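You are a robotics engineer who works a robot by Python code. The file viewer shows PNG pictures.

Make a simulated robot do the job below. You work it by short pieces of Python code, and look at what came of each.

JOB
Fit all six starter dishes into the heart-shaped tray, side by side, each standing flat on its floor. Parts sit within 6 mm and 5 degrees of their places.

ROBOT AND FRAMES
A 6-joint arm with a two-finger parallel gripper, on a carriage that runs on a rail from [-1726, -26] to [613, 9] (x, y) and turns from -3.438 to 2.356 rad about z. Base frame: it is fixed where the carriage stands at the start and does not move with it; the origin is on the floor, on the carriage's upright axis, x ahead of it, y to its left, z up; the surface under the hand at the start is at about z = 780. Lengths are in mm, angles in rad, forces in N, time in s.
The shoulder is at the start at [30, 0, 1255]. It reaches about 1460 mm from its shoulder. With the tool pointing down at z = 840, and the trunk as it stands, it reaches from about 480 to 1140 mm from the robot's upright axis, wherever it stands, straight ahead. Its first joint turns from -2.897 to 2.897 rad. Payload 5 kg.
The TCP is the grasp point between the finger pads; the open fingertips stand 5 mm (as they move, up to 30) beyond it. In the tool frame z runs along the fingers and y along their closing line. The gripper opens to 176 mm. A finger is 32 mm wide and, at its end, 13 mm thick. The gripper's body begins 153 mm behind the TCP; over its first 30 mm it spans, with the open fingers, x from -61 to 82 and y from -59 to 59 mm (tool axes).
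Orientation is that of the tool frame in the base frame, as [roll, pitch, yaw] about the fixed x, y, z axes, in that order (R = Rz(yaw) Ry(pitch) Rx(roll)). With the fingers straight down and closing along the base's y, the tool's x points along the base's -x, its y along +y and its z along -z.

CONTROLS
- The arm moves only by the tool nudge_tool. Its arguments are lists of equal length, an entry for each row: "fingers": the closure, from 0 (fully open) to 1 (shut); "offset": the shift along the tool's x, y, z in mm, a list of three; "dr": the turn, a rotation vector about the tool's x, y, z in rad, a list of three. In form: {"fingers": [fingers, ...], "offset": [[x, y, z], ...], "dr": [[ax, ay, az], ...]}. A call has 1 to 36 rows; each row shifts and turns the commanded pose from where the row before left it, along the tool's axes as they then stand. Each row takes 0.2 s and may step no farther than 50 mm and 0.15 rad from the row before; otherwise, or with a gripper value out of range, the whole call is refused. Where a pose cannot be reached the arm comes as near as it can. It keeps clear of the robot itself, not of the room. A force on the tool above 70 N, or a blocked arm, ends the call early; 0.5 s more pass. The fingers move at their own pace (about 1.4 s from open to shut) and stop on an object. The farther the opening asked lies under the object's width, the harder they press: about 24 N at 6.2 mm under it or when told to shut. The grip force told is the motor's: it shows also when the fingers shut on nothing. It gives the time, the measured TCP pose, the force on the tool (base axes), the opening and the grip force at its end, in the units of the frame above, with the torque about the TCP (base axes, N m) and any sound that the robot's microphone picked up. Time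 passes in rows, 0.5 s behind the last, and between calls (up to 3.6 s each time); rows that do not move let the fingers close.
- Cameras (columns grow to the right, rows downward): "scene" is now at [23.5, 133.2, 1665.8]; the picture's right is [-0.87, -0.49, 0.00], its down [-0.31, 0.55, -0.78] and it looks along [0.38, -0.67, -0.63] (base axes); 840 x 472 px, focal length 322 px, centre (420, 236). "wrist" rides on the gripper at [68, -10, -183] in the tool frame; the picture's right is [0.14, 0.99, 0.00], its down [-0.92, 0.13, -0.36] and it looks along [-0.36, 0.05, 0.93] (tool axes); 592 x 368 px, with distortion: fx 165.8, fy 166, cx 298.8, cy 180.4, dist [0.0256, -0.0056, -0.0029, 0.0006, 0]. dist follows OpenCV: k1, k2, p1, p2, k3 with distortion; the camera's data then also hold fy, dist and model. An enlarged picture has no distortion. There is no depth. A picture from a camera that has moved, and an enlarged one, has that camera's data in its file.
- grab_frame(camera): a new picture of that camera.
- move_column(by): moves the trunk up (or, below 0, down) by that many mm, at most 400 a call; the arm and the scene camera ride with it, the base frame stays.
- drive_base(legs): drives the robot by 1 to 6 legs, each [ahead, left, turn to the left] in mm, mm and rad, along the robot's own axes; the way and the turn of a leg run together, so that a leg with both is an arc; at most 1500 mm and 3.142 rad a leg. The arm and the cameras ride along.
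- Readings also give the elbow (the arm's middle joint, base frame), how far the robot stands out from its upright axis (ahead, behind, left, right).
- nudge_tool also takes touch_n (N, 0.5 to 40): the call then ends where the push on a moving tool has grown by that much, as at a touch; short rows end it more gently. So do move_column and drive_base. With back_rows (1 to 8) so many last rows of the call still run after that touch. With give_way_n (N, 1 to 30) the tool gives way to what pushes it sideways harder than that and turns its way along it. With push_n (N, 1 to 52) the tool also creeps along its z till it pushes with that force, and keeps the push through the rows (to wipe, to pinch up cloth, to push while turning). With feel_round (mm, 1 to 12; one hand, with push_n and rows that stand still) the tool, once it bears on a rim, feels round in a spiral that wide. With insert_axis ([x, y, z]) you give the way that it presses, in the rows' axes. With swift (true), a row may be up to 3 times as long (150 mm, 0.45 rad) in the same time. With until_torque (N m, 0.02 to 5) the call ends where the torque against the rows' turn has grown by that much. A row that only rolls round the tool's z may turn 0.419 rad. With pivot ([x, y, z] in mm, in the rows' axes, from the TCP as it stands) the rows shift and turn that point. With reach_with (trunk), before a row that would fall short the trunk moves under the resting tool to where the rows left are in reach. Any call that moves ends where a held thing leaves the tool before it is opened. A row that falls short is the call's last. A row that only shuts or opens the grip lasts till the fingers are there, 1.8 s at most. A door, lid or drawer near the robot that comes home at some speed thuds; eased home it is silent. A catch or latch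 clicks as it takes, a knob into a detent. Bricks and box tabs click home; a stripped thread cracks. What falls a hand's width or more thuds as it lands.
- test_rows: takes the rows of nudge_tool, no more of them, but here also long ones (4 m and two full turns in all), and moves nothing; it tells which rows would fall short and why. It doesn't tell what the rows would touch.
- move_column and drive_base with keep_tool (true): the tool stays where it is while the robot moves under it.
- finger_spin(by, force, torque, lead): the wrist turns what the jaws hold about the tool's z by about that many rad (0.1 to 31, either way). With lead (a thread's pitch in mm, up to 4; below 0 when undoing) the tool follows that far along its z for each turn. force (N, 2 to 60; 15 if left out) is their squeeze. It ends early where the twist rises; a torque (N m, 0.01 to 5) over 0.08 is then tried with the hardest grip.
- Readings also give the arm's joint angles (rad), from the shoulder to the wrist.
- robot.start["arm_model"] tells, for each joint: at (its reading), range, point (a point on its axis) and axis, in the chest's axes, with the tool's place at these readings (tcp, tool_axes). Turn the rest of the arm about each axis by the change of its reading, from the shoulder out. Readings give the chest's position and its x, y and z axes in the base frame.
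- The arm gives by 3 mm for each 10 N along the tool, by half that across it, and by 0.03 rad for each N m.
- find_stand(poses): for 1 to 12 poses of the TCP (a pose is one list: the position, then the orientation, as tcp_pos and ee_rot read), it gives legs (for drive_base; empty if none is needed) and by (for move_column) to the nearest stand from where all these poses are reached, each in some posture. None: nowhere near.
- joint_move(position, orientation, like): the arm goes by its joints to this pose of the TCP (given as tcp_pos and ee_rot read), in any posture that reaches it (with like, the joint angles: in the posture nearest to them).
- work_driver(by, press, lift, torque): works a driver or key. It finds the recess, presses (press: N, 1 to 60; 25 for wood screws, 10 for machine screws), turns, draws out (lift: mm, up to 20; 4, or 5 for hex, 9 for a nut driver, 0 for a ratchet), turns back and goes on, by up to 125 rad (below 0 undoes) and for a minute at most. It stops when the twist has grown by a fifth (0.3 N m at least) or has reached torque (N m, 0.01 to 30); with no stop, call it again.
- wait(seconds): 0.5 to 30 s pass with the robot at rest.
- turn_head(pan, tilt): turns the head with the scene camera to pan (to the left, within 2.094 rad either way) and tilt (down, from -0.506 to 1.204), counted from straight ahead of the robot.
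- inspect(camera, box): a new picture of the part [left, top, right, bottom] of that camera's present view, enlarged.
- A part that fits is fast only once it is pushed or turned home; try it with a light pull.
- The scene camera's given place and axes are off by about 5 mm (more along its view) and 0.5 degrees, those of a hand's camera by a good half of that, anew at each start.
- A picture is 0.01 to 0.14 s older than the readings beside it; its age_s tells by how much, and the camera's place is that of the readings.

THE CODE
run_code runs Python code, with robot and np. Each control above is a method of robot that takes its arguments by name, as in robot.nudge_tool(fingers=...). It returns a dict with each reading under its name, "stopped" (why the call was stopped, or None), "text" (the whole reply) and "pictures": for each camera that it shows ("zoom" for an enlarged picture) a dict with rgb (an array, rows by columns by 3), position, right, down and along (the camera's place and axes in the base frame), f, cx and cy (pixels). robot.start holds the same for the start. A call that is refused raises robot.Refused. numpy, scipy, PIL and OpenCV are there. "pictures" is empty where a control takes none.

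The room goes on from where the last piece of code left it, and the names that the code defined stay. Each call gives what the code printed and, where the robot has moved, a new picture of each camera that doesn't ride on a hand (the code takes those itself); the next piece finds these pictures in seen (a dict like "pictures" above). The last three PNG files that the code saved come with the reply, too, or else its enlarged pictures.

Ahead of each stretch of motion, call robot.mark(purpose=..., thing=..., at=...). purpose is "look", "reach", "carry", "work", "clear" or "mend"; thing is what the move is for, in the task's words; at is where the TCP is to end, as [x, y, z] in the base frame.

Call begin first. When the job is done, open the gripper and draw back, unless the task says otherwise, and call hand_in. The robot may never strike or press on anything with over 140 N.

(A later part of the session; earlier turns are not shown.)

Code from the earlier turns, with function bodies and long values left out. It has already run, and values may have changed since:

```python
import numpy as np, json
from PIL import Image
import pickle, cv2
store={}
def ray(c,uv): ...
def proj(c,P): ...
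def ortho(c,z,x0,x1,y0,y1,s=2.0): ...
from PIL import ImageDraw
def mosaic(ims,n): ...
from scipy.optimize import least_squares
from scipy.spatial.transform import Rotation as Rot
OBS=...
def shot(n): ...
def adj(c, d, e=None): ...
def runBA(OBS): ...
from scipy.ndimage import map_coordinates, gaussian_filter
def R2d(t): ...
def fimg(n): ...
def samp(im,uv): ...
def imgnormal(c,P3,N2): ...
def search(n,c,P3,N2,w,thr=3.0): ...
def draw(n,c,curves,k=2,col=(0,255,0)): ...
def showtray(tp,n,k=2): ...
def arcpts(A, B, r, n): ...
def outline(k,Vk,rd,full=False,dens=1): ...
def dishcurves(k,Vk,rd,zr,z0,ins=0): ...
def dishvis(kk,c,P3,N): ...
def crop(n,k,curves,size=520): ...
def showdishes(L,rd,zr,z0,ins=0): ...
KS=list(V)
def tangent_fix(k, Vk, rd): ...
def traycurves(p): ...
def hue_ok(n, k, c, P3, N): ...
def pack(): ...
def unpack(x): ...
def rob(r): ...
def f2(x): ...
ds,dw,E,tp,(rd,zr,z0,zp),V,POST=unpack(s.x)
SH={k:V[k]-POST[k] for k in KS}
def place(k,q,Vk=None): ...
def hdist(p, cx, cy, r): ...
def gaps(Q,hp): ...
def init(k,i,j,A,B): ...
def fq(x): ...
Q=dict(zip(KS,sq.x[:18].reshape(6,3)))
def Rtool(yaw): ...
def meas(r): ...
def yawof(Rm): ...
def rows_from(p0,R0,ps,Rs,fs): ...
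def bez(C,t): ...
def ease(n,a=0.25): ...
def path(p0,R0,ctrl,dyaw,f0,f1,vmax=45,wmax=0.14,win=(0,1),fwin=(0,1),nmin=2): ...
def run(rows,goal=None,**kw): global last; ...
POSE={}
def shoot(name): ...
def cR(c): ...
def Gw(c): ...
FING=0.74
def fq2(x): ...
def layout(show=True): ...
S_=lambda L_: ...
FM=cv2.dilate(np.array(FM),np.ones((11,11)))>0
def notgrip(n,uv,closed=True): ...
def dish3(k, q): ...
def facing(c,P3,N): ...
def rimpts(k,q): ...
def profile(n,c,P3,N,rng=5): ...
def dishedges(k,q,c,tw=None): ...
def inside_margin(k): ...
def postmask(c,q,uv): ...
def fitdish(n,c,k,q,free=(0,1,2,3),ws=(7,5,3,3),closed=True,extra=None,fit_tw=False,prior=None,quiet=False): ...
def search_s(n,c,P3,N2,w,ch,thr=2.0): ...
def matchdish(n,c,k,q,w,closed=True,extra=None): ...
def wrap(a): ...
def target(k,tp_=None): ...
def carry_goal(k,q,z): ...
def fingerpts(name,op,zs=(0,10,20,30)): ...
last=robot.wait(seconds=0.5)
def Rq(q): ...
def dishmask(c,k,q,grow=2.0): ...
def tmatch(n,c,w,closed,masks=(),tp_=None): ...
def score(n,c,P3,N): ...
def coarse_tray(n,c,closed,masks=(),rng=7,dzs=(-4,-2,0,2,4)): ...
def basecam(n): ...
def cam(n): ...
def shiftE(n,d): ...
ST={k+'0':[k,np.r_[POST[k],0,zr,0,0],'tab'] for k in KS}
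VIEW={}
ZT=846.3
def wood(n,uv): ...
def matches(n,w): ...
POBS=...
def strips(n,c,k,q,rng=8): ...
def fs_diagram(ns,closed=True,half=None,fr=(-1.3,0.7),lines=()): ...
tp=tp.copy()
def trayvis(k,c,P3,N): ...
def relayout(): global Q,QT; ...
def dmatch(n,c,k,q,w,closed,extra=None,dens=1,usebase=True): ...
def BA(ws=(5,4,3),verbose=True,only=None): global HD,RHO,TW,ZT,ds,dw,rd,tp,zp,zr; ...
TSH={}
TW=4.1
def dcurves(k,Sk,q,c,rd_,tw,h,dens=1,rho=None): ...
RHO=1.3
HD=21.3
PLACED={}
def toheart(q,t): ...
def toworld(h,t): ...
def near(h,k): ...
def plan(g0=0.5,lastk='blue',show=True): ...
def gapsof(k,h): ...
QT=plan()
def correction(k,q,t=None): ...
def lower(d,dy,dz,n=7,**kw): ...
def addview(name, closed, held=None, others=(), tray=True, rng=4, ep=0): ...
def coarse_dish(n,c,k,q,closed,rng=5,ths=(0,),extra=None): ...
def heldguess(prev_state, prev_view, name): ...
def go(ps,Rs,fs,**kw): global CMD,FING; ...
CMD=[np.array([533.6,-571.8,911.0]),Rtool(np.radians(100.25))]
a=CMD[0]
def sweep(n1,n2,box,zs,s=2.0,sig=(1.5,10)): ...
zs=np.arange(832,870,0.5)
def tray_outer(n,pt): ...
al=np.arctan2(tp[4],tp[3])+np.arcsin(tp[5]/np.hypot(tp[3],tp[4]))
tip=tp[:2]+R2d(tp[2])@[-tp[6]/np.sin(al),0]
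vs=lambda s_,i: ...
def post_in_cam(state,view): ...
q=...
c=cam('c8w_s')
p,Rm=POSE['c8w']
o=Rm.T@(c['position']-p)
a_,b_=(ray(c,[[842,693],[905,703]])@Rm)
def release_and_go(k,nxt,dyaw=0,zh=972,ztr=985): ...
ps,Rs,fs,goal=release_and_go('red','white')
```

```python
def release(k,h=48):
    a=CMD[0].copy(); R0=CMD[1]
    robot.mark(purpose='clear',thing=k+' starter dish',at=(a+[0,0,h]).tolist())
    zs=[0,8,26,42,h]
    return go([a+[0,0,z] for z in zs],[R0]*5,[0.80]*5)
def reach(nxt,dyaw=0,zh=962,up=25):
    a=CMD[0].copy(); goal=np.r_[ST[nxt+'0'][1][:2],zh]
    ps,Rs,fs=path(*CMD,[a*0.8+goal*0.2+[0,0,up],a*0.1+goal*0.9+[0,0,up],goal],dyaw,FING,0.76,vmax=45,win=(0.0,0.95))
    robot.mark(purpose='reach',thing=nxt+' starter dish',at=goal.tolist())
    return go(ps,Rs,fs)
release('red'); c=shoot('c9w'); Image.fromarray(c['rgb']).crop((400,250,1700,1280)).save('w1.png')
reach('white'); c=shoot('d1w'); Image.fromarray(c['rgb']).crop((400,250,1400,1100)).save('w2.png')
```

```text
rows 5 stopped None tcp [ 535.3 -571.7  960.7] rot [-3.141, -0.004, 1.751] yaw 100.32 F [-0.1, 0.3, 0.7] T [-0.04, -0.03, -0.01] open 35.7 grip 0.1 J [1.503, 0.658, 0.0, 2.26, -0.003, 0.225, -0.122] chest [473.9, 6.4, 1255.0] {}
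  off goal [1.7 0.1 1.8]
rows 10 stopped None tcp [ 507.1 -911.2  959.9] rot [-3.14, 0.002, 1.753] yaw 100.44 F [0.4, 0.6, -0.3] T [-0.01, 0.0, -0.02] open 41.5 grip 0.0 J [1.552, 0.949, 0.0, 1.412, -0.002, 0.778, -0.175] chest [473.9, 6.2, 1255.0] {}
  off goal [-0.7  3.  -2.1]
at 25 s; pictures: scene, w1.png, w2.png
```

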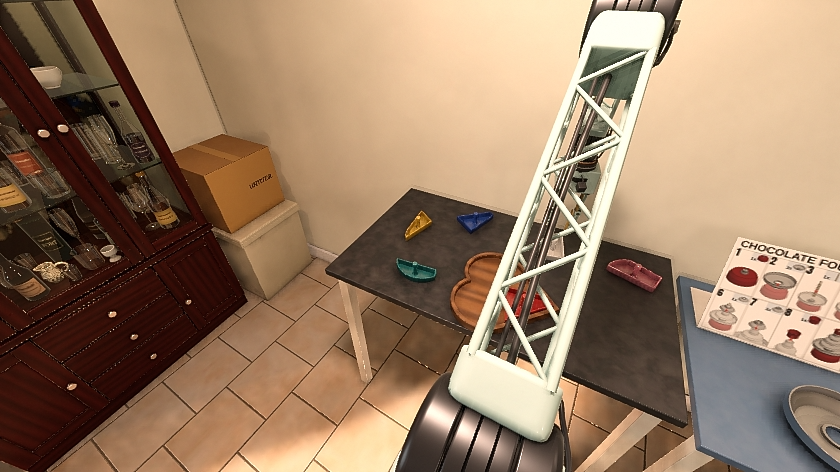

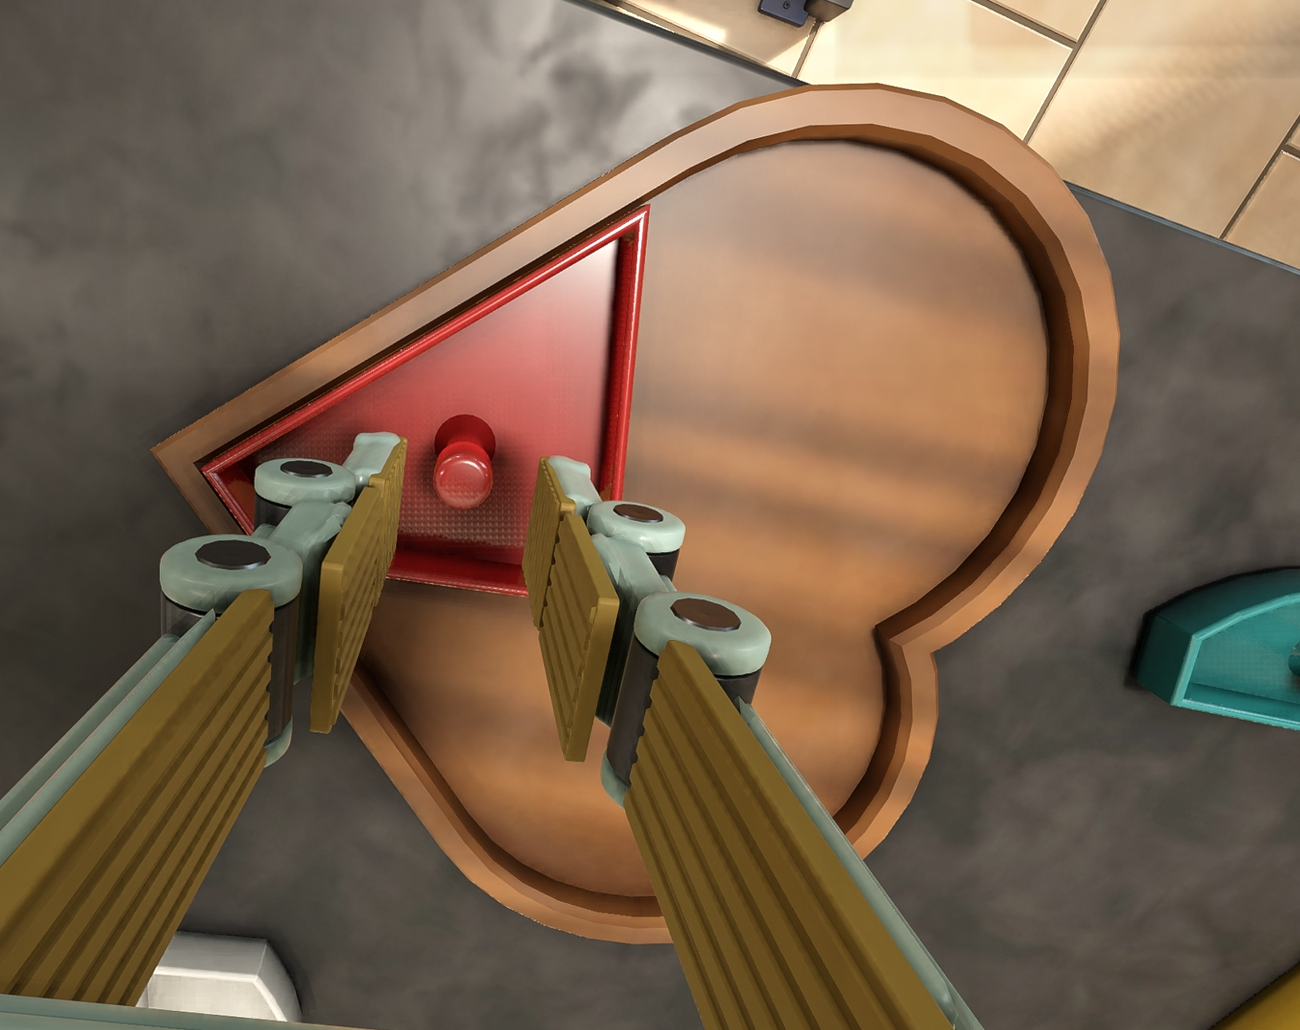

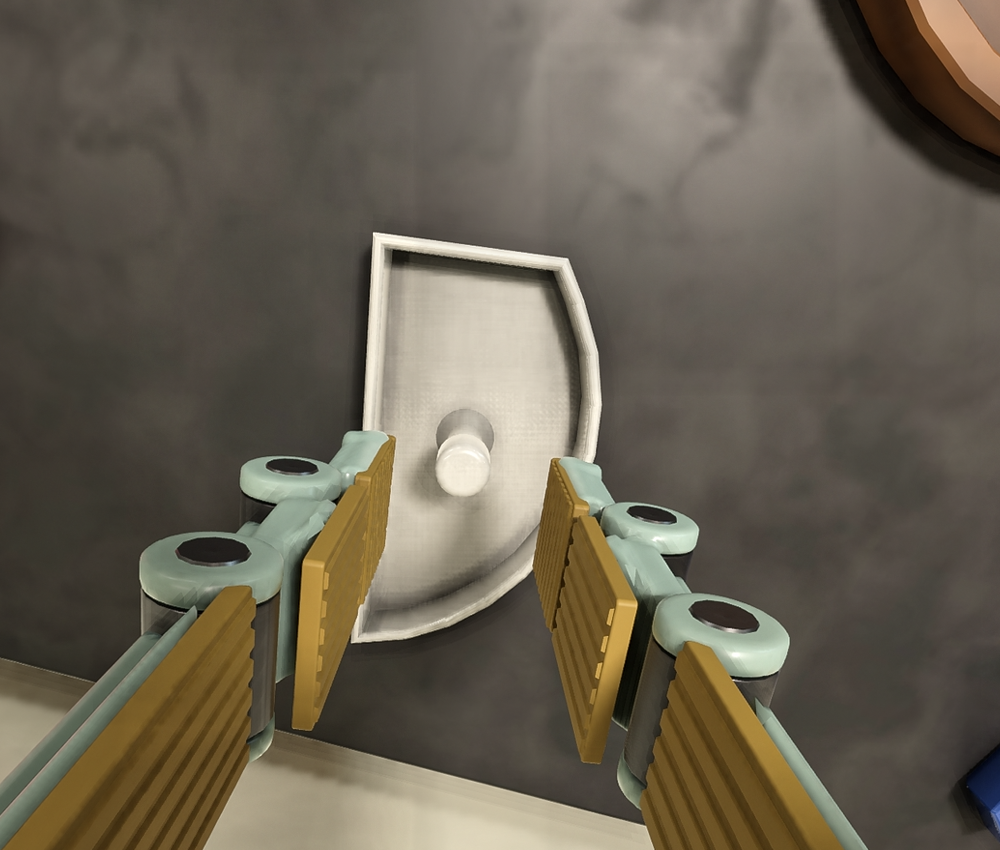

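```python
FO=Image.new('L',(1760,1280),0); d_=ImageDraw.Draw(FO); S_=lambda L_:[(x+400,y+250) for x,y in L_]
d_.polygon(S_([(338,428),(409,434),(398,558),(338,735),(292,738),(268,770),(100,1030),(-400,1030),(-400,960),(-250,960),(0,750),(138,630),(138,555),(175,532),(238,525),(238,470),(280,453),(336,457)]),fill=255)
d_.polygon(S_([(538,454),(602,462),(612,500),(680,505),(700,530),(692,590),(760,600),(792,635),(778,700),(1080,1030),(700,1030),(598,790),(560,765),(521,560)]),fill=255)
FO=cv2.dilate(np.array(FO),np.ones((9,9)))>0
def notgrip(n,uv,closed=True):
    i=np.clip(uv.round().astype(int),0,[1759,1279]); ok=(uv[:,1]<1215)
    if closed is None: return ok
    if n=='c1w_s': return ok&~np.roll(FO,-8,1)[i[:,1],i[:,0]]&~np.roll(FO,8,1)[i[:,1],i[:,0]]
    return ok&~(FM if closed else FO)[i[:,1],i[:,0]]
LIFT=15.0
src=None
def BA(ws=(5,4,3),verbose=True,only=None):
    global ds,dw,tp,rd,TW,HD,ZT,zr,zp,RHO,LIFT
    from itertools import groupby
    for w in ws:
        for n in VIEW:
            if n not in MC or only is None or shot(n) in only: MC[n]=matches(n,w if n.endswith('_s') else min(w,2.5))
        M=[m for n in VIEW for m in MC[n]]
        shots=sorted({shot(n) for n in VIEW}|{shot(n) for n in OBS}); idx={}; x0=[]
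        def add(name,v): idx[name]=np.arange(len(x0),len(x0)+len(v)); x0.extend(v)
        add('ds',ds);add('dw',dw);add('tp',tp);add('g',[rd,TW,HD,ZT,zp-ZT,RHO,LIFT])
        for s_ in shots: add('E'+s_,E.get(s_,np.zeros(6)))
        for k in KS: add('S'+k,SH[k].ravel())
        for s_,(k,q,zt) in ST.items(): add('q'+s_,q)
        trs=sorted({v.get('tray_ep',0) for v in VIEW.values()}-{0})
        for t_ in trs: add('T%d'%t_,TSH[t_])
        x0=np.array(x0)
        def getq(x,s_):
            q=x[idx['q'+s_]].copy(); zt=ST[s_][2]; g=x[idx['g']]
            if zt: q[3]=g[3]+g[2]+(g[6] if zt=='in' else 0); q[4:]=0
            return q
        def getc(x,n): return adj(BC[n],x[idx['dw' if shot(n).endswith('w') else 'ds']],x[idx['E'+shot(n)]])
        BC={n:basecam(n) for n in set(VIEW)|set(OBS)|set(POBS)}
        blocks=[]
        for (n,s_),ms in groupby(M,key=lambda m:m[:2]):
            ep=VIEW[n].get('tray_ep',0)
            ms=list(ms); dep=['dw' if shot(n).endswith('w') else 'ds','E'+shot(n)]+(['tp']+(['T%d'%ep] if ep else []) if s_=='tray' else ['g','q'+s_,'S'+ST[s_][0]])
            def fb(x,n=n,s_=s_,ms=ms,raw=False,ep=ep):
                c=getc(x,n); g=x[idx['g']]
                if s_=='tray':
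                    t=x[idx['tp']].copy()
                    if ep: t[:3]+=x[idx['T%d'%ep]]
                    C={a:b[0] for a,b in traycurves(t).items()}
                else: k=ST[s_][0]; C=dcurves(k,x[idx['S'+k]].reshape(-1,2),getq(x,s_),c,*g[:3],rho=g[5])[0]
                r=[((proj(c,C[kk][ok])-u)*nr).sum(1) for _,_,kk,ok,u,nr in ms]
                if raw: return r
                return np.concatenate([rob(a/(2.5 if m[2]=='base' else 0.8))*min(1,np.sqrt((14 if n.endswith('_s') else 4)/len(a))) for a,m in zip(r,ms)])
            blocks.append((fb,dep,n,s_,ms))
        for n,v in list(OBS.items())+list(POBS.items()):
            for k in KS:
                kp=k[0].upper()+'p'; s_=v.get('state',{}).get(k,k+'0')
                if kp in v:
                    blocks.append((lambda x,n=n,s_=s_,uv=v[kp]:(proj(getc(x,n),[getq(x,s_)[[0,1,3]]+[0,0,x[idx['g']][4]-x[idx['g']][2]]])[0]-uv)/1.2,['dw' if shot(n).endswith('w') else 'ds','E'+shot(n),'g','q'+s_]))
        blocks.append((lambda x:np.r_[x[idx['ds']]/[4,4,7,.007,.007,.007],x[idx['dw']]/[2.5,2.5,3.5,.004,.004,.004],(x[idx['g']][1]-4.1)/0.15,(x[idx['g']][6]-15)/1],['ds','dw','g']))
        for s_ in shots: blocks.append((lambda x,s_=s_:x[idx['E'+s_]]/np.array([.8,.8,.8,.0012,.0012,.0012])/(2 if s_ in('a','aw') else 1),['E'+s_]))
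        for t_ in trs: blocks.append((lambda x,t_=t_:x[idx['T%d'%t_]]/[5,5,.03],['T%d'%t_]))
        for k in KS: blocks.append((lambda x,k=k:np.r_[tangent_fix(k,x[idx['S'+k]].reshape(-1,2),x[idx['g']][0]),(x[idx['S'+k]]-SH[k].ravel())/5,x[idx['q'+k+'0']][2]/1e-4],['S'+k,'g','q'+k+'0']))
        for s_ in ST: blocks.append((lambda x,s_=s_:np.r_[x[idx['q'+s_]][4:]/.005,(x[idx['q'+s_]][:4]-ST[s_][1][:4])/[10,10,.1,5]],['q'+s_]))
        for a_,va,b_,vb in SAME:
            def fs_(x,a_=a_,va=va,b_=b_,vb=vb):
                ca,cb=getc(x,va+'_s'),getc(x,vb+'_s'); return np.array([(np.linalg.norm(getq(x,a_)[[0,1,3]]-ca['position'])-np.linalg.norm(getq(x,b_)[[0,1,3]]-cb['position']))/0.25])
            blocks.append((fs_,['dw','g','E'+va,'E'+vb,'q'+a_,'q'+b_]))
        F=lambda x:np.concatenate([b[0](x) for b in blocks])
        def J(x):
            Js=[]
            for b in blocks:
                r0=b[0](x); Jb=np.zeros((len(r0),len(x)))
                for j in np.concatenate([idx[d] for d in b[1]]):
                    xx=x.copy(); xx[j]+=1e-5; Jb[:,j]=(b[0](xx)-r0)/1e-5
                Js.append(Jb)
            return np.vstack(Js)
        x=x0.copy()
        for it in range(2):
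            Jm=J(x); r=F(x); sc=np.linalg.norm(Jm,axis=0)+1e-9; Hm=(Jm/sc).T@(Jm/sc)+1e-9*np.eye(len(x)); st=-np.linalg.solve(Hm,(Jm/sc).T@r)/sc
            for al_ in(1,.5,.25,.1):
                if (F(x+al_*st)**2).sum()<(r**2).sum(): x=x+al_*st; break
        ds,dw,tp=x[idx['ds']],x[idx['dw']],x[idx['tp']]; rd,TW,HD,ZT,hp,RHO,LIFT=x[idx['g']]; zr=ZT+HD; zp=ZT+hp
        for s_ in shots: E[s_]=x[idx['E'+s_]]
        for t_ in trs: TSH[t_]=x[idx['T%d'%t_]]
        for k in KS: SH[k]=x[idx['S'+k]].reshape(-1,2)
        for s_ in ST: ST[s_][1]=getq(x,s_)
    print('dw',dw,'\ntp',tp.round(3),'\ng',x[idx['g']].round(2),TSH)
    if verbose:
        for s_ in shots:
            if only is None or s_ in only: print(s_,E[s_][:3].round(1),(E[s_][3:]*1000).round(1),end=' | ')
        print()
        for b in blocks:
            if len(b)>2 and b[2].endswith('_s') and (only is None or shot(b[2]) in only): print(b[2],b[3],[(m[2],len(r),float(np.median(r).round(1)),float(np.median(abs(r)).round(1))) for m,r in zip(b[4],b[0](x,raw=True))])
    for s_ in ST:
        if only is None or any(s_ in VIEW[o+'_s']['st'] for o in only if o+'_s' in VIEW): q=ST[s_][1]; print(s_,q[:2].round(1),np.degrees(q[2]).round(2),q[3].round(1),np.degrees(q[4:]).round(2),end=' | ')
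    print()
MC={}; SAME=[('red4','c4w','red6','c6w'),('red4','c4w','red7','c7w')]
VIEW.pop('c8w_s'); q8=ST.pop('red8')[1]
addview('c9w',False,('redP','red',q8,'in'),others=['teal0'],rng=2.8)
def addtable(name,k,closed=False,tray=True,others=()):
    n=name+'_s'; E[name]=np.zeros(6); q=ST[k+'0'][1]; qq=coarse_dish(n,cam(n),k,q,closed,rng=5); print('shift',(qq-q)[:2]); shiftE(n,[*(q-qq)[:2],0])
    VIEW[n]=dict(closed=closed,st=[k+'0']+list(others),tray=tray,held=None)
addtable('d1w','white')
POBS['d1w_s']=dict(Wp=(862,721)); POBS['c9w_s']=dict(Rp=(863,733),state=dict(red='redP'))
BA(ws=(4,3,2.5)); 
PLACED['red']=toheart(ST['redP'][1],tp); relayout(); print(gapsof('red',PLACED['red']))
mosaic([strips('c9w_s',cam('c9w_s'),*ST['redP'][:2]),strips('d1w_s',cam('d1w_s'),*ST['white0'][:2]),strips('c9w_s',cam('c9w_s'),*ST['teal0'][:2])],1).save('m1.png')
```

```text
tray shift [0.  0.  1.5] 7.94 221
held shift [0. 0. 0. 0. 0. 0.]
shift [-1.5  1. ]
dw [3.6347 2.5913 0.7722 0.0036 0.0031 0.002 ] 
tp [ 450.117 -606.084    0.049  196.472   65.163   92.546   13.456  857.3    869.527  873.567    2.398    2.035] 
g [ 91.49   4.09  19.14 846.71  47.4    1.11  14.97] {}
a [-0.3  0.5 -0.9] [-0.1  0.7 -0.3] | aw [-0.5  0.6 -0.2] [0.7 0.  0.3] | b [-0.1 -0.1  0. ] [ 0.1 -0.1 -0.1] | bw [ 0.8 -0.2 -0.3] [-0.1  1.5 -0.2] | c1 [ 0.1 -0.   0.3] [-0.  -0.1  0.2] | c1w [-0.1 -0.2  1.4] [-0.2 -0.9  0.4] | c2w [ 0.   0.2 -0.5] [-0.1 -0.  -0. ] | c3w [-0.4  0.  -1.3] [ 2.6 -0.1 -0.2] | c4w [ 0.  -0.1  0.2] [-0.   0.1  0. ] | c6w [ 0.6  0.4 -0.5] [-1.   0.5  0. ] | c7w [-0.7 -0.2  0.3] [-0.5 -0.3  0.5] | c9w [-0.2 -0.4  0.8] [-0.2 -0.7 -0.3] | d1w [ 0.5  0.6 -0. ] [-0.4  0.1 -0.1] | 
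c1w_s tray [('sh', 27, -0.0, 0.2)]
c1w_s red0 [('out', 45, -0.2, 0.2), ('inn', 44, -0.3, 0.3)]
c1w_s white0 [('out', 26, -0.0, 0.3), ('inn', 32, -0.0, 0.2), ('base', 39, 0.5, 0.5)]
c3w_s tray [('floor', 10, 1.1, 1.1), ('cham', 27, -0.2, 0.5), ('itop', 31, -0.3, 0.5), ('sh', 15, -0.0, 0.3)]
c3w_s red1 [('out', 130, 0.5, 0.5), ('inn', 69, 0.3, 0.5)]
c3w_s white0 [('out', 21, -0.0, 0.2), ('inn', 64, -0.0, 0.0), ('base', 18, 0.5, 0.5)]
c6w_s tray [('floor', 38, 0.0, 0.2), ('cham', 94, 0.0, 0.3), ('itop', 100, 0.0, 0.3), ('sh', 31, -0.0, 0.3)]
c6w_s red6 [('out', 42, 0.0, 0.0), ('inn', 44, 0.0, 0.0)]
c4w_s red4 [('out', 42, -0.0, 0.0), ('inn', 44, -0.0, 0.2)]
c2w_s red2 [('out', 42, -0.0, 0.0), ('inn', 43, 0.0, 0.2)]
c7w_s tray [('floor', 32, -0.0, 0.3), ('cham', 62, -0.0, 0.3), ('itop', 70, 0.0, 0.3), ('otop', 3, 0.0, 0.2), ('sh', 35, -0.1, 0.3)]
c7w_s red7 [('out', 42, -0.0, 0.0), ('inn', 43, 0.0, 0.0)]
c9w_s tray [('floor', 33, -0.2, 0.2), ('cham', 70, 0.0, 0.3), ('itop', 78, -0.0, 0.3), ('sh', 37, -0.3, 0.3)]
c9w_s redP [('out', 44, -0.0, 0.2), ('inn', 43, 0.0, 0.2)]
c9w_s teal0 [('out', 22, 0.0, 0.0), ('inn', 22, 0.0, 0.0), ('base', 22, 0.0, 0.5)]
d1w_s tray [('cham', 6, -0.1, 0.5), ('itop', 9, 0.0, 0.3), ('sh', 24, -0.2, 0.4)]
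d1w_s white0 [('out', 69, -0.2, 0.2), ('inn', 17, 0.0, 0.2)]
red0 [ 292.2 -563.2] 0.0 865.8 [0. 0.] | blue0 [ 826.7 -929.4] 0.0 865.8 [0. 0.] | teal0 [ 902.2 -551.1] 0.0 865.8 [0. 0.] | white0 [ 507.4 -914.2] -0.0 865.8 [0. 0.] | pink0 [ 231.8 -905. ] 0.0 865.8 [0. 0.] | yellow0 [1022.3 -791. ] -0.0 865.8 [0. 0.] | red1 [ 303.1 -564. ] -2.64 865.8 [0. 0.] | red6 [ 536.8 -577.9] -50.97 900.8 [0.06 0.12] | red4 [ 305.9 -563.6] -2.47 865.8 [0. 0.] | red2 [ 293.6 -563.2] 0.04 865.8 [0. 0.] | red7 [ 535.8 -573.3] -50.37 881.5 [0.   0.07] | redP [ 535.5 -573.6] -50.48 880.8 [0. 0.] | 

gaps [1.0308 0.235 ]
{('red', 1): [0.8, 0.8, 0.7, 0.7, 0.6], ('red', 2): [1.2, 1.2, 1.2, 1.2, 1.1], ('blue', 1): [1.4, 1.4, 1.4, 1.4, 1.4], ('teal', 0): [1.3, 0.9, 0.5, 0.3, 0.2], ('white', 0): [1.3, 1.5, 1.6, 1.6, 1.4], ('white', 1): [1.4, 1.3, 1.2, 1.2, 1.1], ('pink', 3): [0.4, 0.6, 0.9, 1.1, 1.4], ('yellow', 2): [0.3, 0.3, 0.4, 0.4, 0.5], ('yellow', 3): [0.6, 0.9, 1.3, 1.6, 2.1], ('red', 'yellow'): [0.6, -0.1], ('red', 'blue'): [-0.7, 0.3], ('red', 'pink'): [-0.4, 0.5], ('red', 'white'): [-0.0, 0.7], ('pink', 'white'): [0.9, 0.9], ('pink', 'blue'): [0.1, 1.7], ('pink', 'teal'): [0.3, 0.6], ('yellow', 'blue'): [0.8, -1.4], ('blue', 'teal'): [0.0, -0.5]}
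{('red', 1): [0.0, 0.0, 0.1, 0.1, 0.1], ('red', 2): [0.9, 0.9, 0.9, 0.9, 0.9]}
at 25 s; pictures: m1.png
```

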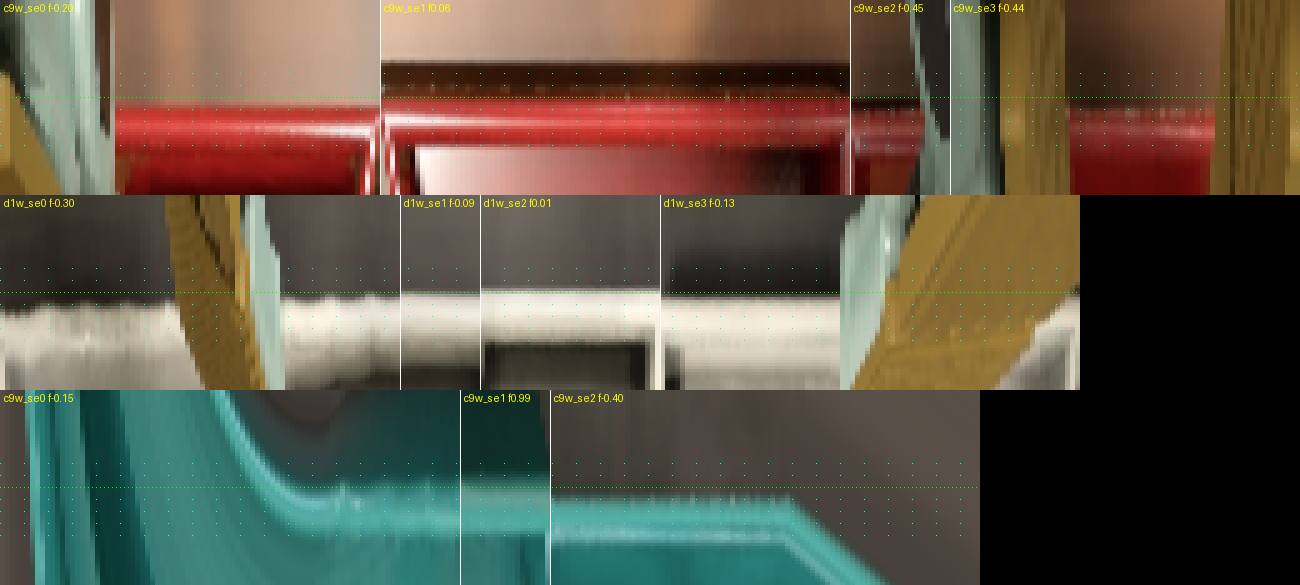

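```python
Gc=post_in_cam('red4','c4w')
def grasp(k,view,dx=1.5):
    c=cam(view+'_s'); G=c['position']+cR(c)@Gc+dx*CMD[1][:,0]; q=ST[k+'0'][1]; d=q[[0,1,3]]-G
    goal=CMD[0]+d; print('move',d.round(1),'goal',goal.round(1))
    ps,Rs,fs=path(*CMD,[np.r_[goal[:2],goal[2]+45],goal],0,FING,0.80,vmax=24)
    robot.mark(purpose='reach',thing=k+' starter dish',at=goal.tolist())
    return go(ps+[goal]*3,Rs+[Rs[-1]]*3,fs+[1.0,1.0,1.0])
def addgrasp(name,k):
    c=shoot(name); addview(name,True,(k+'G',k,ST[k+'0'][1],'tab'),tray=False)
    Image.fromarray(c['rgb']).crop((450,300,1300,1100)).save('w1.png')
grasp('white','d1w'); addgrasp('d2w','white'); BA(ws=(3.5,2.5),only=['d2w']); print(post_in_cam('whiteG','d2w'),Gc)
```

```text
move [ -1.8  -2.8 -65.3] goal [ 506.  -917.   896.7]
rows 7 stopped None tcp [ 506.4 -916.7  895.6] rot [3.141, -0.005, 1.753] yaw 100.44 F [0.0, -0.1, -0.4] T [-0.03, -0.07, 0.04] open 17.6 grip 23.5 J [1.555, 1.028, 0.0, 1.393, 0.002, 0.726, -0.182] chest [473.9, 6.2, 1255.0] {'mean force': [0.25, 0.33, 0.06]}
  off goal [ 0.4  0.3 -1.1]
held shift [-0.5   0.    0.01  0.    0.    0.  ]
dw [3.5804 2.6155 0.8305 0.0036 0.0031 0.002 ] 
tp [ 450.108 -606.119    0.049  196.398   65.138   92.514   13.449  857.439  869.66   873.698    2.397    2.029] 
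g [ 91.48   4.15  19.07 846.88  47.37   1.1   14.97] {}
d2w [-0.  -0.3  0.7] [ 0. -0. -0.] | 
d2w_s whiteG [('out', 62, -0.2, 0.3), ('inn', 17, 0.2, 0.2)]
whiteG [ 506.6 -914.5] -0.11 865.9 [0. 0.] | 
[ -3.8129 -15.6287 220.9271] [ -3.3312 -12.8563 222.7102]
at 27 s; pictures: scene, w1.png
```

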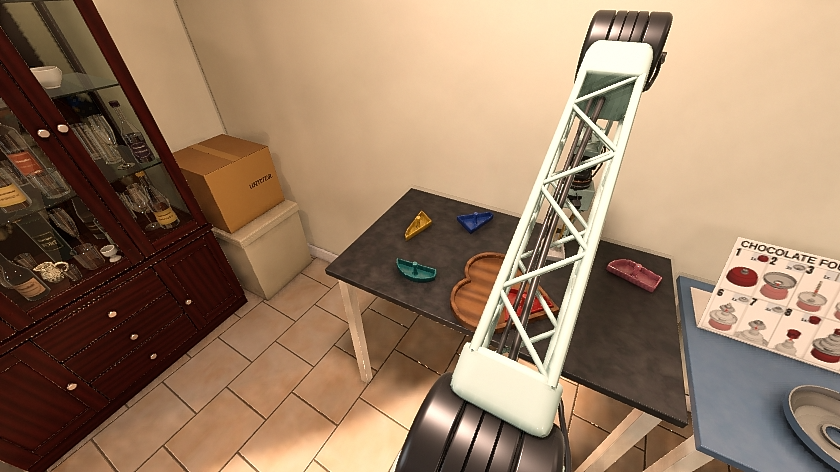

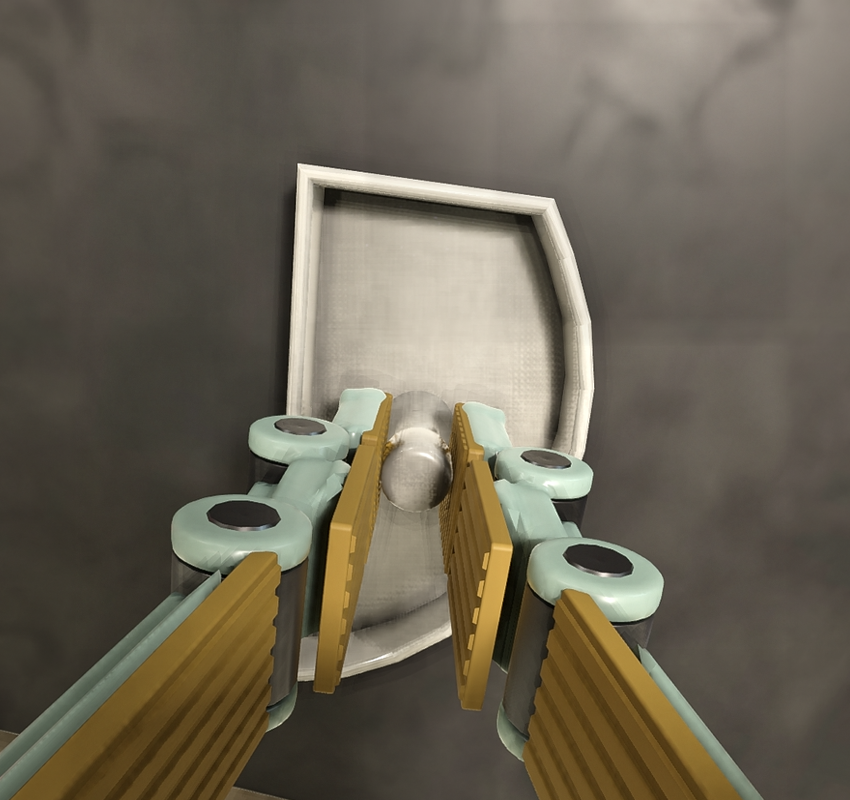

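```python
def snug(k,want,show=True):
    # want: {gap key: (gap, weight)}
    def f(h):
        Q_=dict(Q); Q_.update({a:near(b,a) for a,b in PLACED.items()}); Q_[k]=h; gw,gd=gaps(Q_,tp[3:6]); G={**gw,**gd}
        return np.concatenate([(G[key]-g)*w*np.where(G[key]<g,2,1)/np.sqrt(len(G[key])) for key,(g,w) in want.items()]+[(h-Q[k])*[.02,.02,1]])
    h=least_squares(f,Q[k]).x; QT[k]=h
    if show: print(k,'target',h.round(3),'vs nominal',(h-Q[k]).round(3),gapsof(k,h))
    return h
snug('white',{('white',0):(0.4,1),('white',1):(0.6,.5),('red','white'):(0.6,1)})
def carry(k,zh_rim=906.5+3,ztop=985,vmax=38,dy=None):
    q=ST[k+'G'][1]; T=toworld(QT[k],tp); dy_=wrap(T[2]-q[2]) if dy is None else dy; a=CMD[0].copy()
    goal=np.r_[T[:2]+R2d(dy_)@(a[:2]-q[:2]),a[2]+zh_rim-q[3]]
    pre=[a+[0,0,z] for z in(3,10)]; b=pre[-1]
    ps,Rs,fs=path(b,CMD[1],[np.r_[a[:2],ztop],np.r_[a[:2]*.8+goal[:2]*.2,ztop+10],np.r_[goal[:2]*.9+a[:2]*.1,ztop+10],np.r_[goal[:2],ztop+10],goal],dy_,1,1,vmax=vmax,win=(0.06,0.9))
    ps=pre+ps+[goal]; Rs=[CMD[1]]*2+Rs+[Rs[-1]]; print(goal.round(1),np.degrees(dy_).round(1),np.array(ps).round(0).tolist())
    # clearance of the dish's underside over posts and rims on the way
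    worst=99
    for p_,R_ in zip(ps,Rs):
        th=yawof(R_)-yawof(CMD[1]); o=p_[:2]+R2d(th)@(q[:2]-a[:2]); pts=outline(k,SH[k],rd,True)[0]@R2d(th+q[2]).T+o; zb=p_[2]-a[2]+843; hull=cv2.convexHull(pts.astype(np.float32))
        for k2 in KS:
            if k2==k: continue
            w=toworld(PLACED[k2],tp) if k2 in PLACED else ST[k2+'0'][1]; top=zp+(15 if k2 in PLACED else 0)
            if cv2.pointPolygonTest(hull,(float(w[0]),float(w[1])),True)>-22: worst=min(worst,zb-top)
        hp_=(pts-tp[:2])@R2d(tp[2])
        if hdist(hp_,*tp[3:6]).max()>-25: worst=min(worst,zb-881)
    print('least clearance',round(worst,1))
    return ps,Rs,[1.0]*len(ps),goal
ps,Rs,fs,goal=carry('white')
print(robot.test_rows(**rows_from(*CMD,ps,Rs,fs))['text'])
```

```text
white target [192.87  110.56    1.623] vs nominal [-0.609  1.104  0.017] {('white', 0): [0.7, 0.5, 0.4, 0.4, 0.6], ('white', 1): [0.6, 0.6, 0.5, 0.5, 0.4], ('red', 'white'): [0.9, 0.6]}
[ 639.9 -486.7  940.3] 95.9 [[506.0, -917.0, 900.0], [506.0, -917.0, 907.0], [506.0, -917.0, 915.0], [507.0, -913.0, 930.0], [512.0, -899.0, 949.0], [520.0, -873.0, 964.0], [530.0, -841.0, 973.0], [540.0, -808.0, 980.0], [550.0, -775.0, 984.0], [561.0, -741.0, 986.0], [571.0, -708.0, 988.0], [581.0, -674.0, 989.0], [592.0, -641.0, 989.0], [602.0, -607.0, 989.0], [613.0, -574.0, 987.0], [623.0, -541.0, 983.0], [632.0, -512.0, 975.0], [638.0, -493.0, 963.0], [640.0, -487.0, 948.0], [640.0, -487.0, 940.0], [640.0, -487.0, 940.0]]
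least clearance 5.6
every row is in reach
at 27 s; pictures: scene
```

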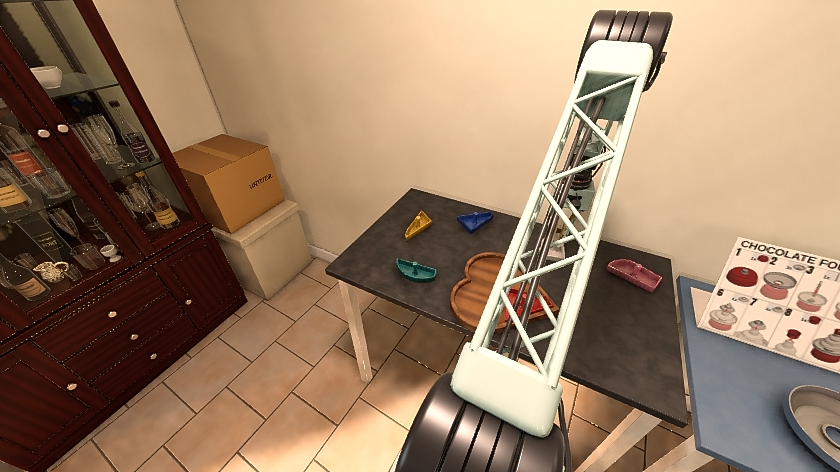

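```python
robot.mark(purpose='carry',thing='white starter dish',at=goal.tolist())
go(ps,Rs,fs)
def addheld(name,k,prev,others,rng=3.5,crop=(350,100,1500,1280)):
    c=shoot(name); Image.fromarray(c['rgb']).crop(crop).save('w1.png')
    E[name]=np.zeros(6); s_=k+name
    addview(name,True,(s_,k,heldguess(prev[0],prev[1],name)),others=others,rng=rng); SAME.append((k+'G',GV[k],s_,name))
    BA(ws=(3.5,2.5),only=[name]); q=ST[s_][1]; t=traynow()
    print('above floor %.1f'%(q[3]-zr-LIFT),gapsof(k,toheart(q,t)))
    ims=[strips(name+'_s',cam(name+'_s'),*ST[o][:2]) for o in [s_]+list(others)]; w=max(i.width for i in ims)
    M_=Image.new('RGB',(w,195*len(ims))); [M_.paste(m,(0,195*i)) for i,m in enumerate(ims)]; M_.save('m1.png')
    return q
def traynow(): return tp
GV=dict(white='d2w')
if last['stopped'] is None: q=addheld('d3w','white',('whiteG','d2w'),['redP'])
```

```text
rows 21 stopped None tcp [ 638.7 -488.2  938.5] rot [3.135, 0.002, -2.859] yaw -163.81 F [0.0, -0.1, -3.1] T [0.03, 0.01, 0.01] open 17.6 grip 23.5 J [1.292, 0.668, 0.0, 2.407, 0.016, 0.073, -1.604] chest [473.8, 6.0, 1254.9] {}
  off goal [-1.2 -1.5 -1.8]
tray shift [0. 0. 0.] 6.43 155
held shift [0. 0. 0. 0. 0. 0.]
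dw [3.075  2.3864 1.1237 0.0029 0.0039 0.0027] 
tp [ 450.14  -606.561    0.049  196.328   65.091   92.641   13.346  857.156  869.369  873.44     2.391    1.901] 
g [ 91.39   4.23  18.99 846.85  47.35   1.07  14.78] {}
d3w [-0.1  0.5 -0.7] [0.7 0.4 1.8] | 
d3w_s tray [('floor', 51, -0.2, 0.5), ('cham', 43, -0.3, 0.4), ('itop', 41, -0.3, 0.4), ('sh', 32, 0.7, 0.9)]
d3w_s whited3w [('out', 62, -0.2, 0.4), ('inn', 17, 0.2, 0.2)]
d3w_s redP [('out', 43, 0.4, 0.4), ('inn', 35, 0.2, 0.3)]
redP [ 534.9 -573.4] -50.52 880.6 [0. 0.] | whited3w [ 637.6 -487.7] 95.66 910.1 [-0.02  0.09] | 
above floor 29.5 {('white', 0): [1.1, 1.3, 1.5, 1.6, 1.6], ('white', 1): [1.6, 1.6, 1.5, 1.4, 1.3], ('red', 'white'): [0.9, 0.7]}
at 31 s; pictures: scene, w1.png, m1.png
```

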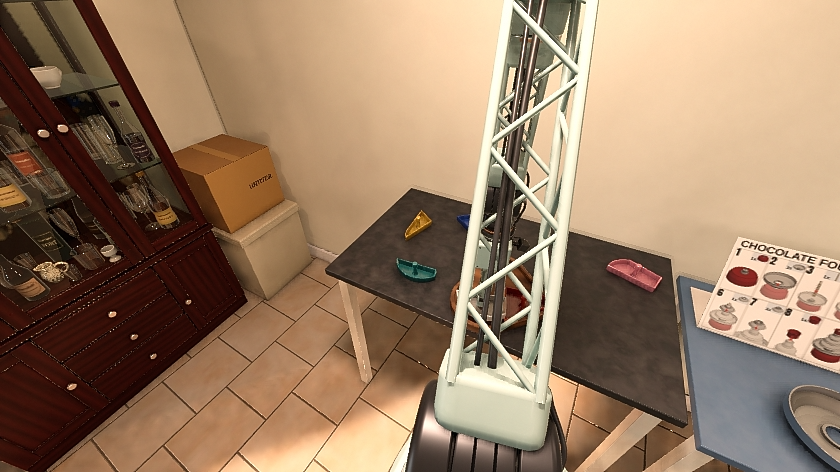

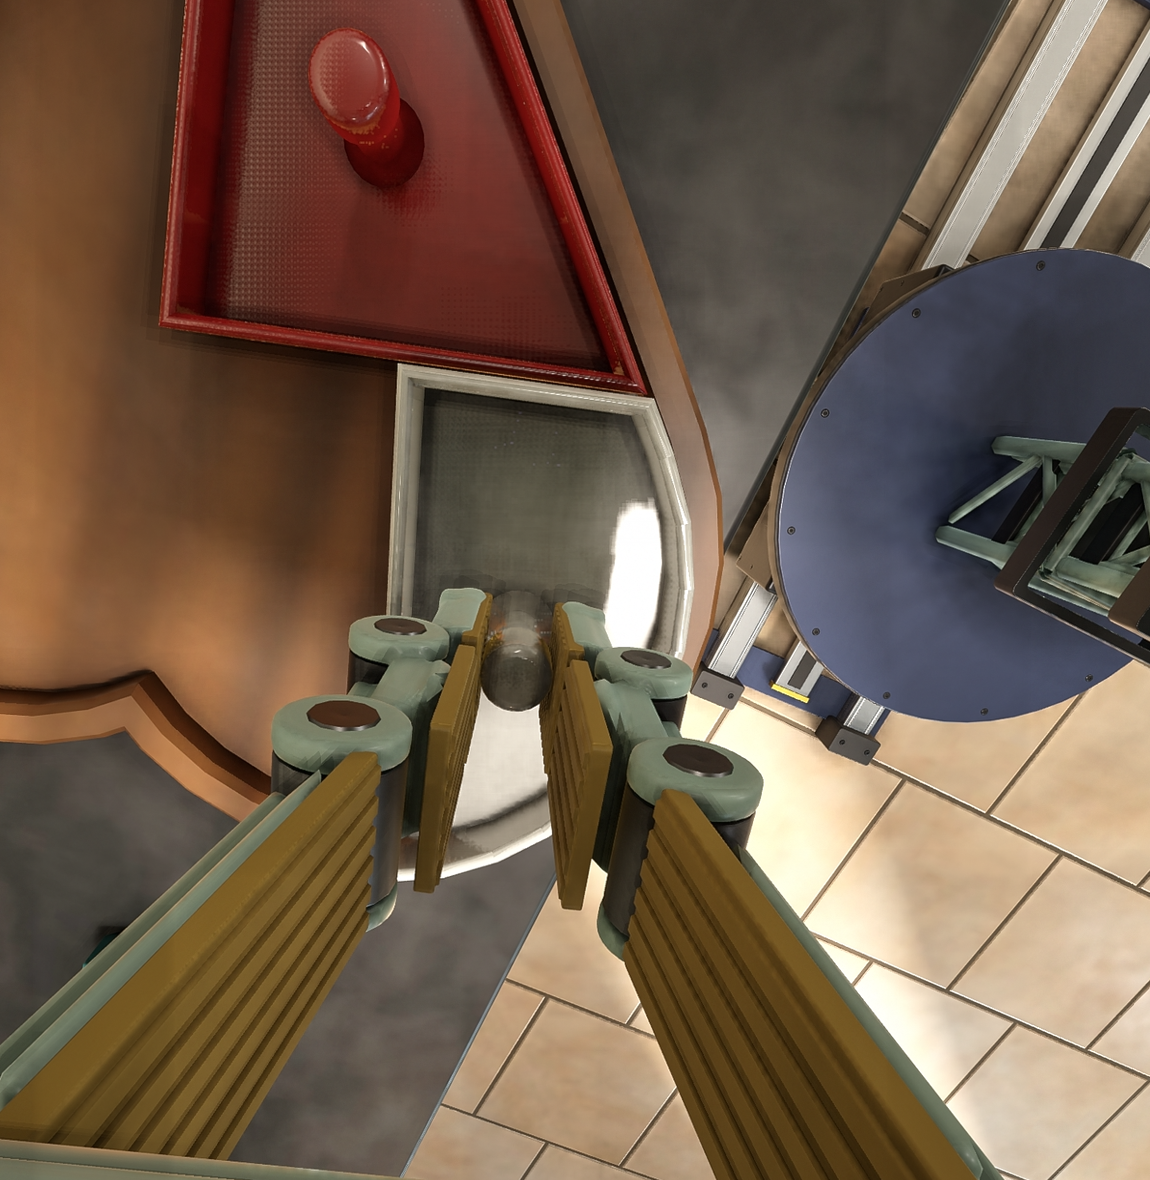

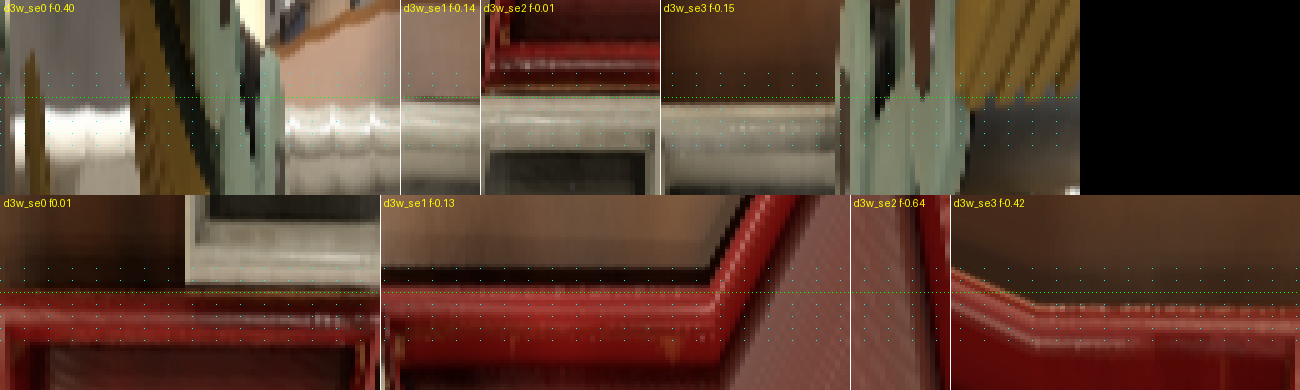

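```python
PLACED['red']=toheart(ST['redP'][1],tp)
snug('white',{('white',0):(0.7,1),('white',1):(0.8,.5),('red','white'):(0.9,1)})
def setdown(k,q,extra=(0,0),over=3,touch=5):
    T=toworld(QT[k],traynow()); d=T[:2]-q[:2]+extra; dy=wrap(T[2]-q[2]); h=q[3]-zr-LIFT; print('corr',d.round(2),np.degrees(dy).round(2),'down',h.round(1))
    a,R0=CMD; zs=[0.5,2]+list(np.arange(6,h-3,4.5))+list(np.arange(h-2.5,h+over+.1,1.5)); R1=Rot.from_rotvec([0,0,dy]).as_matrix()@R0
    ps=[a+np.r_[d,-z] for z in zs]
    robot.mark(purpose='carry',thing=k+' starter dish',at=(a+np.r_[d,-h]).tolist())
    return go(ps,[R1]*len(ps),[1.0]*len(ps),touch_n=touch)
setdown('white',q)
q=addheld('d4w','white',('whited3w','d3w'),['redP'],rng=2.1)
```

```text
white target [192.84  110.324   1.622] vs nominal [-0.639  0.869  0.015] {('white', 0): [1.0, 0.9, 0.7, 0.7, 0.9], ('white', 1): [0.8, 0.8, 0.7, 0.7, 0.6], ('red', 'white'): [1.2, 0.9]}
corr [-0.34  0.81] 0.08 down 29.5
rows 11 stopped stopped in row 10: the force on the tool changed by as much as was asked; the commanded pose now lies on the row's line, as far along as the tool got tcp [ 639.1 -486.5  913.5] rot [3.137, 0.001, -2.862] yaw -163.98 F [0.5, 0.0, -2.0] T [-0.01, -0.03, -0.02] open 17.6 grip 23.6 J [1.288, 0.714, 0.0, 2.41, 0.021, 0.021, -1.604] chest [473.9, 6.3, 1254.9] {}
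  off goal [-0.4 -0.6  4.7]
tray shift [-1.4  0.7  0. ] 7.06 113
held shift [ 1.5 -0.5  0.   0.   0.   0. ]
dw [2.893  2.4238 0.9597 0.0032 0.0039 0.002 ] 
tp [ 449.808 -606.524    0.05   196.305   65.079   92.548   13.373  857.457  869.608  873.68     2.387    1.926] 
g [ 91.41   4.26  18.95 847.08  47.3    1.09  14.87] {}
d4w [-0.4  0.1  0.1] [-0.9 -0.7 -0.7] | 
d4w_s tray [('floor', 28, -0.2, 0.3), ('cham', 29, 0.3, 0.3), ('itop', 33, 0.3, 0.5), ('sh', 36, -0.4, 0.6)]
d4w_s whited4w [('out', 62, -0.3, 0.4), ('inn', 16, 0.2, 0.3)]
d4w_s redP [('out', 50, -0.2, 0.2), ('inn', 35, -0.1, 0.1)]
redP [ 534.7 -573.5] -50.5 880.9 [0. 0.] | whited4w [ 639.2 -486.8] 95.43 885.2 [-0.   -0.04] | 
above floor 4.3 {('white', 0): [-0.9, -0.5, 0.3, 1.3, 2.3], ('white', 1): [2.4, 2.3, 2.3, 2.2, 2.1], ('red', 'white'): [3.2, 3.2]}
at 34 s; pictures: scene, w1.png, m1.png
```

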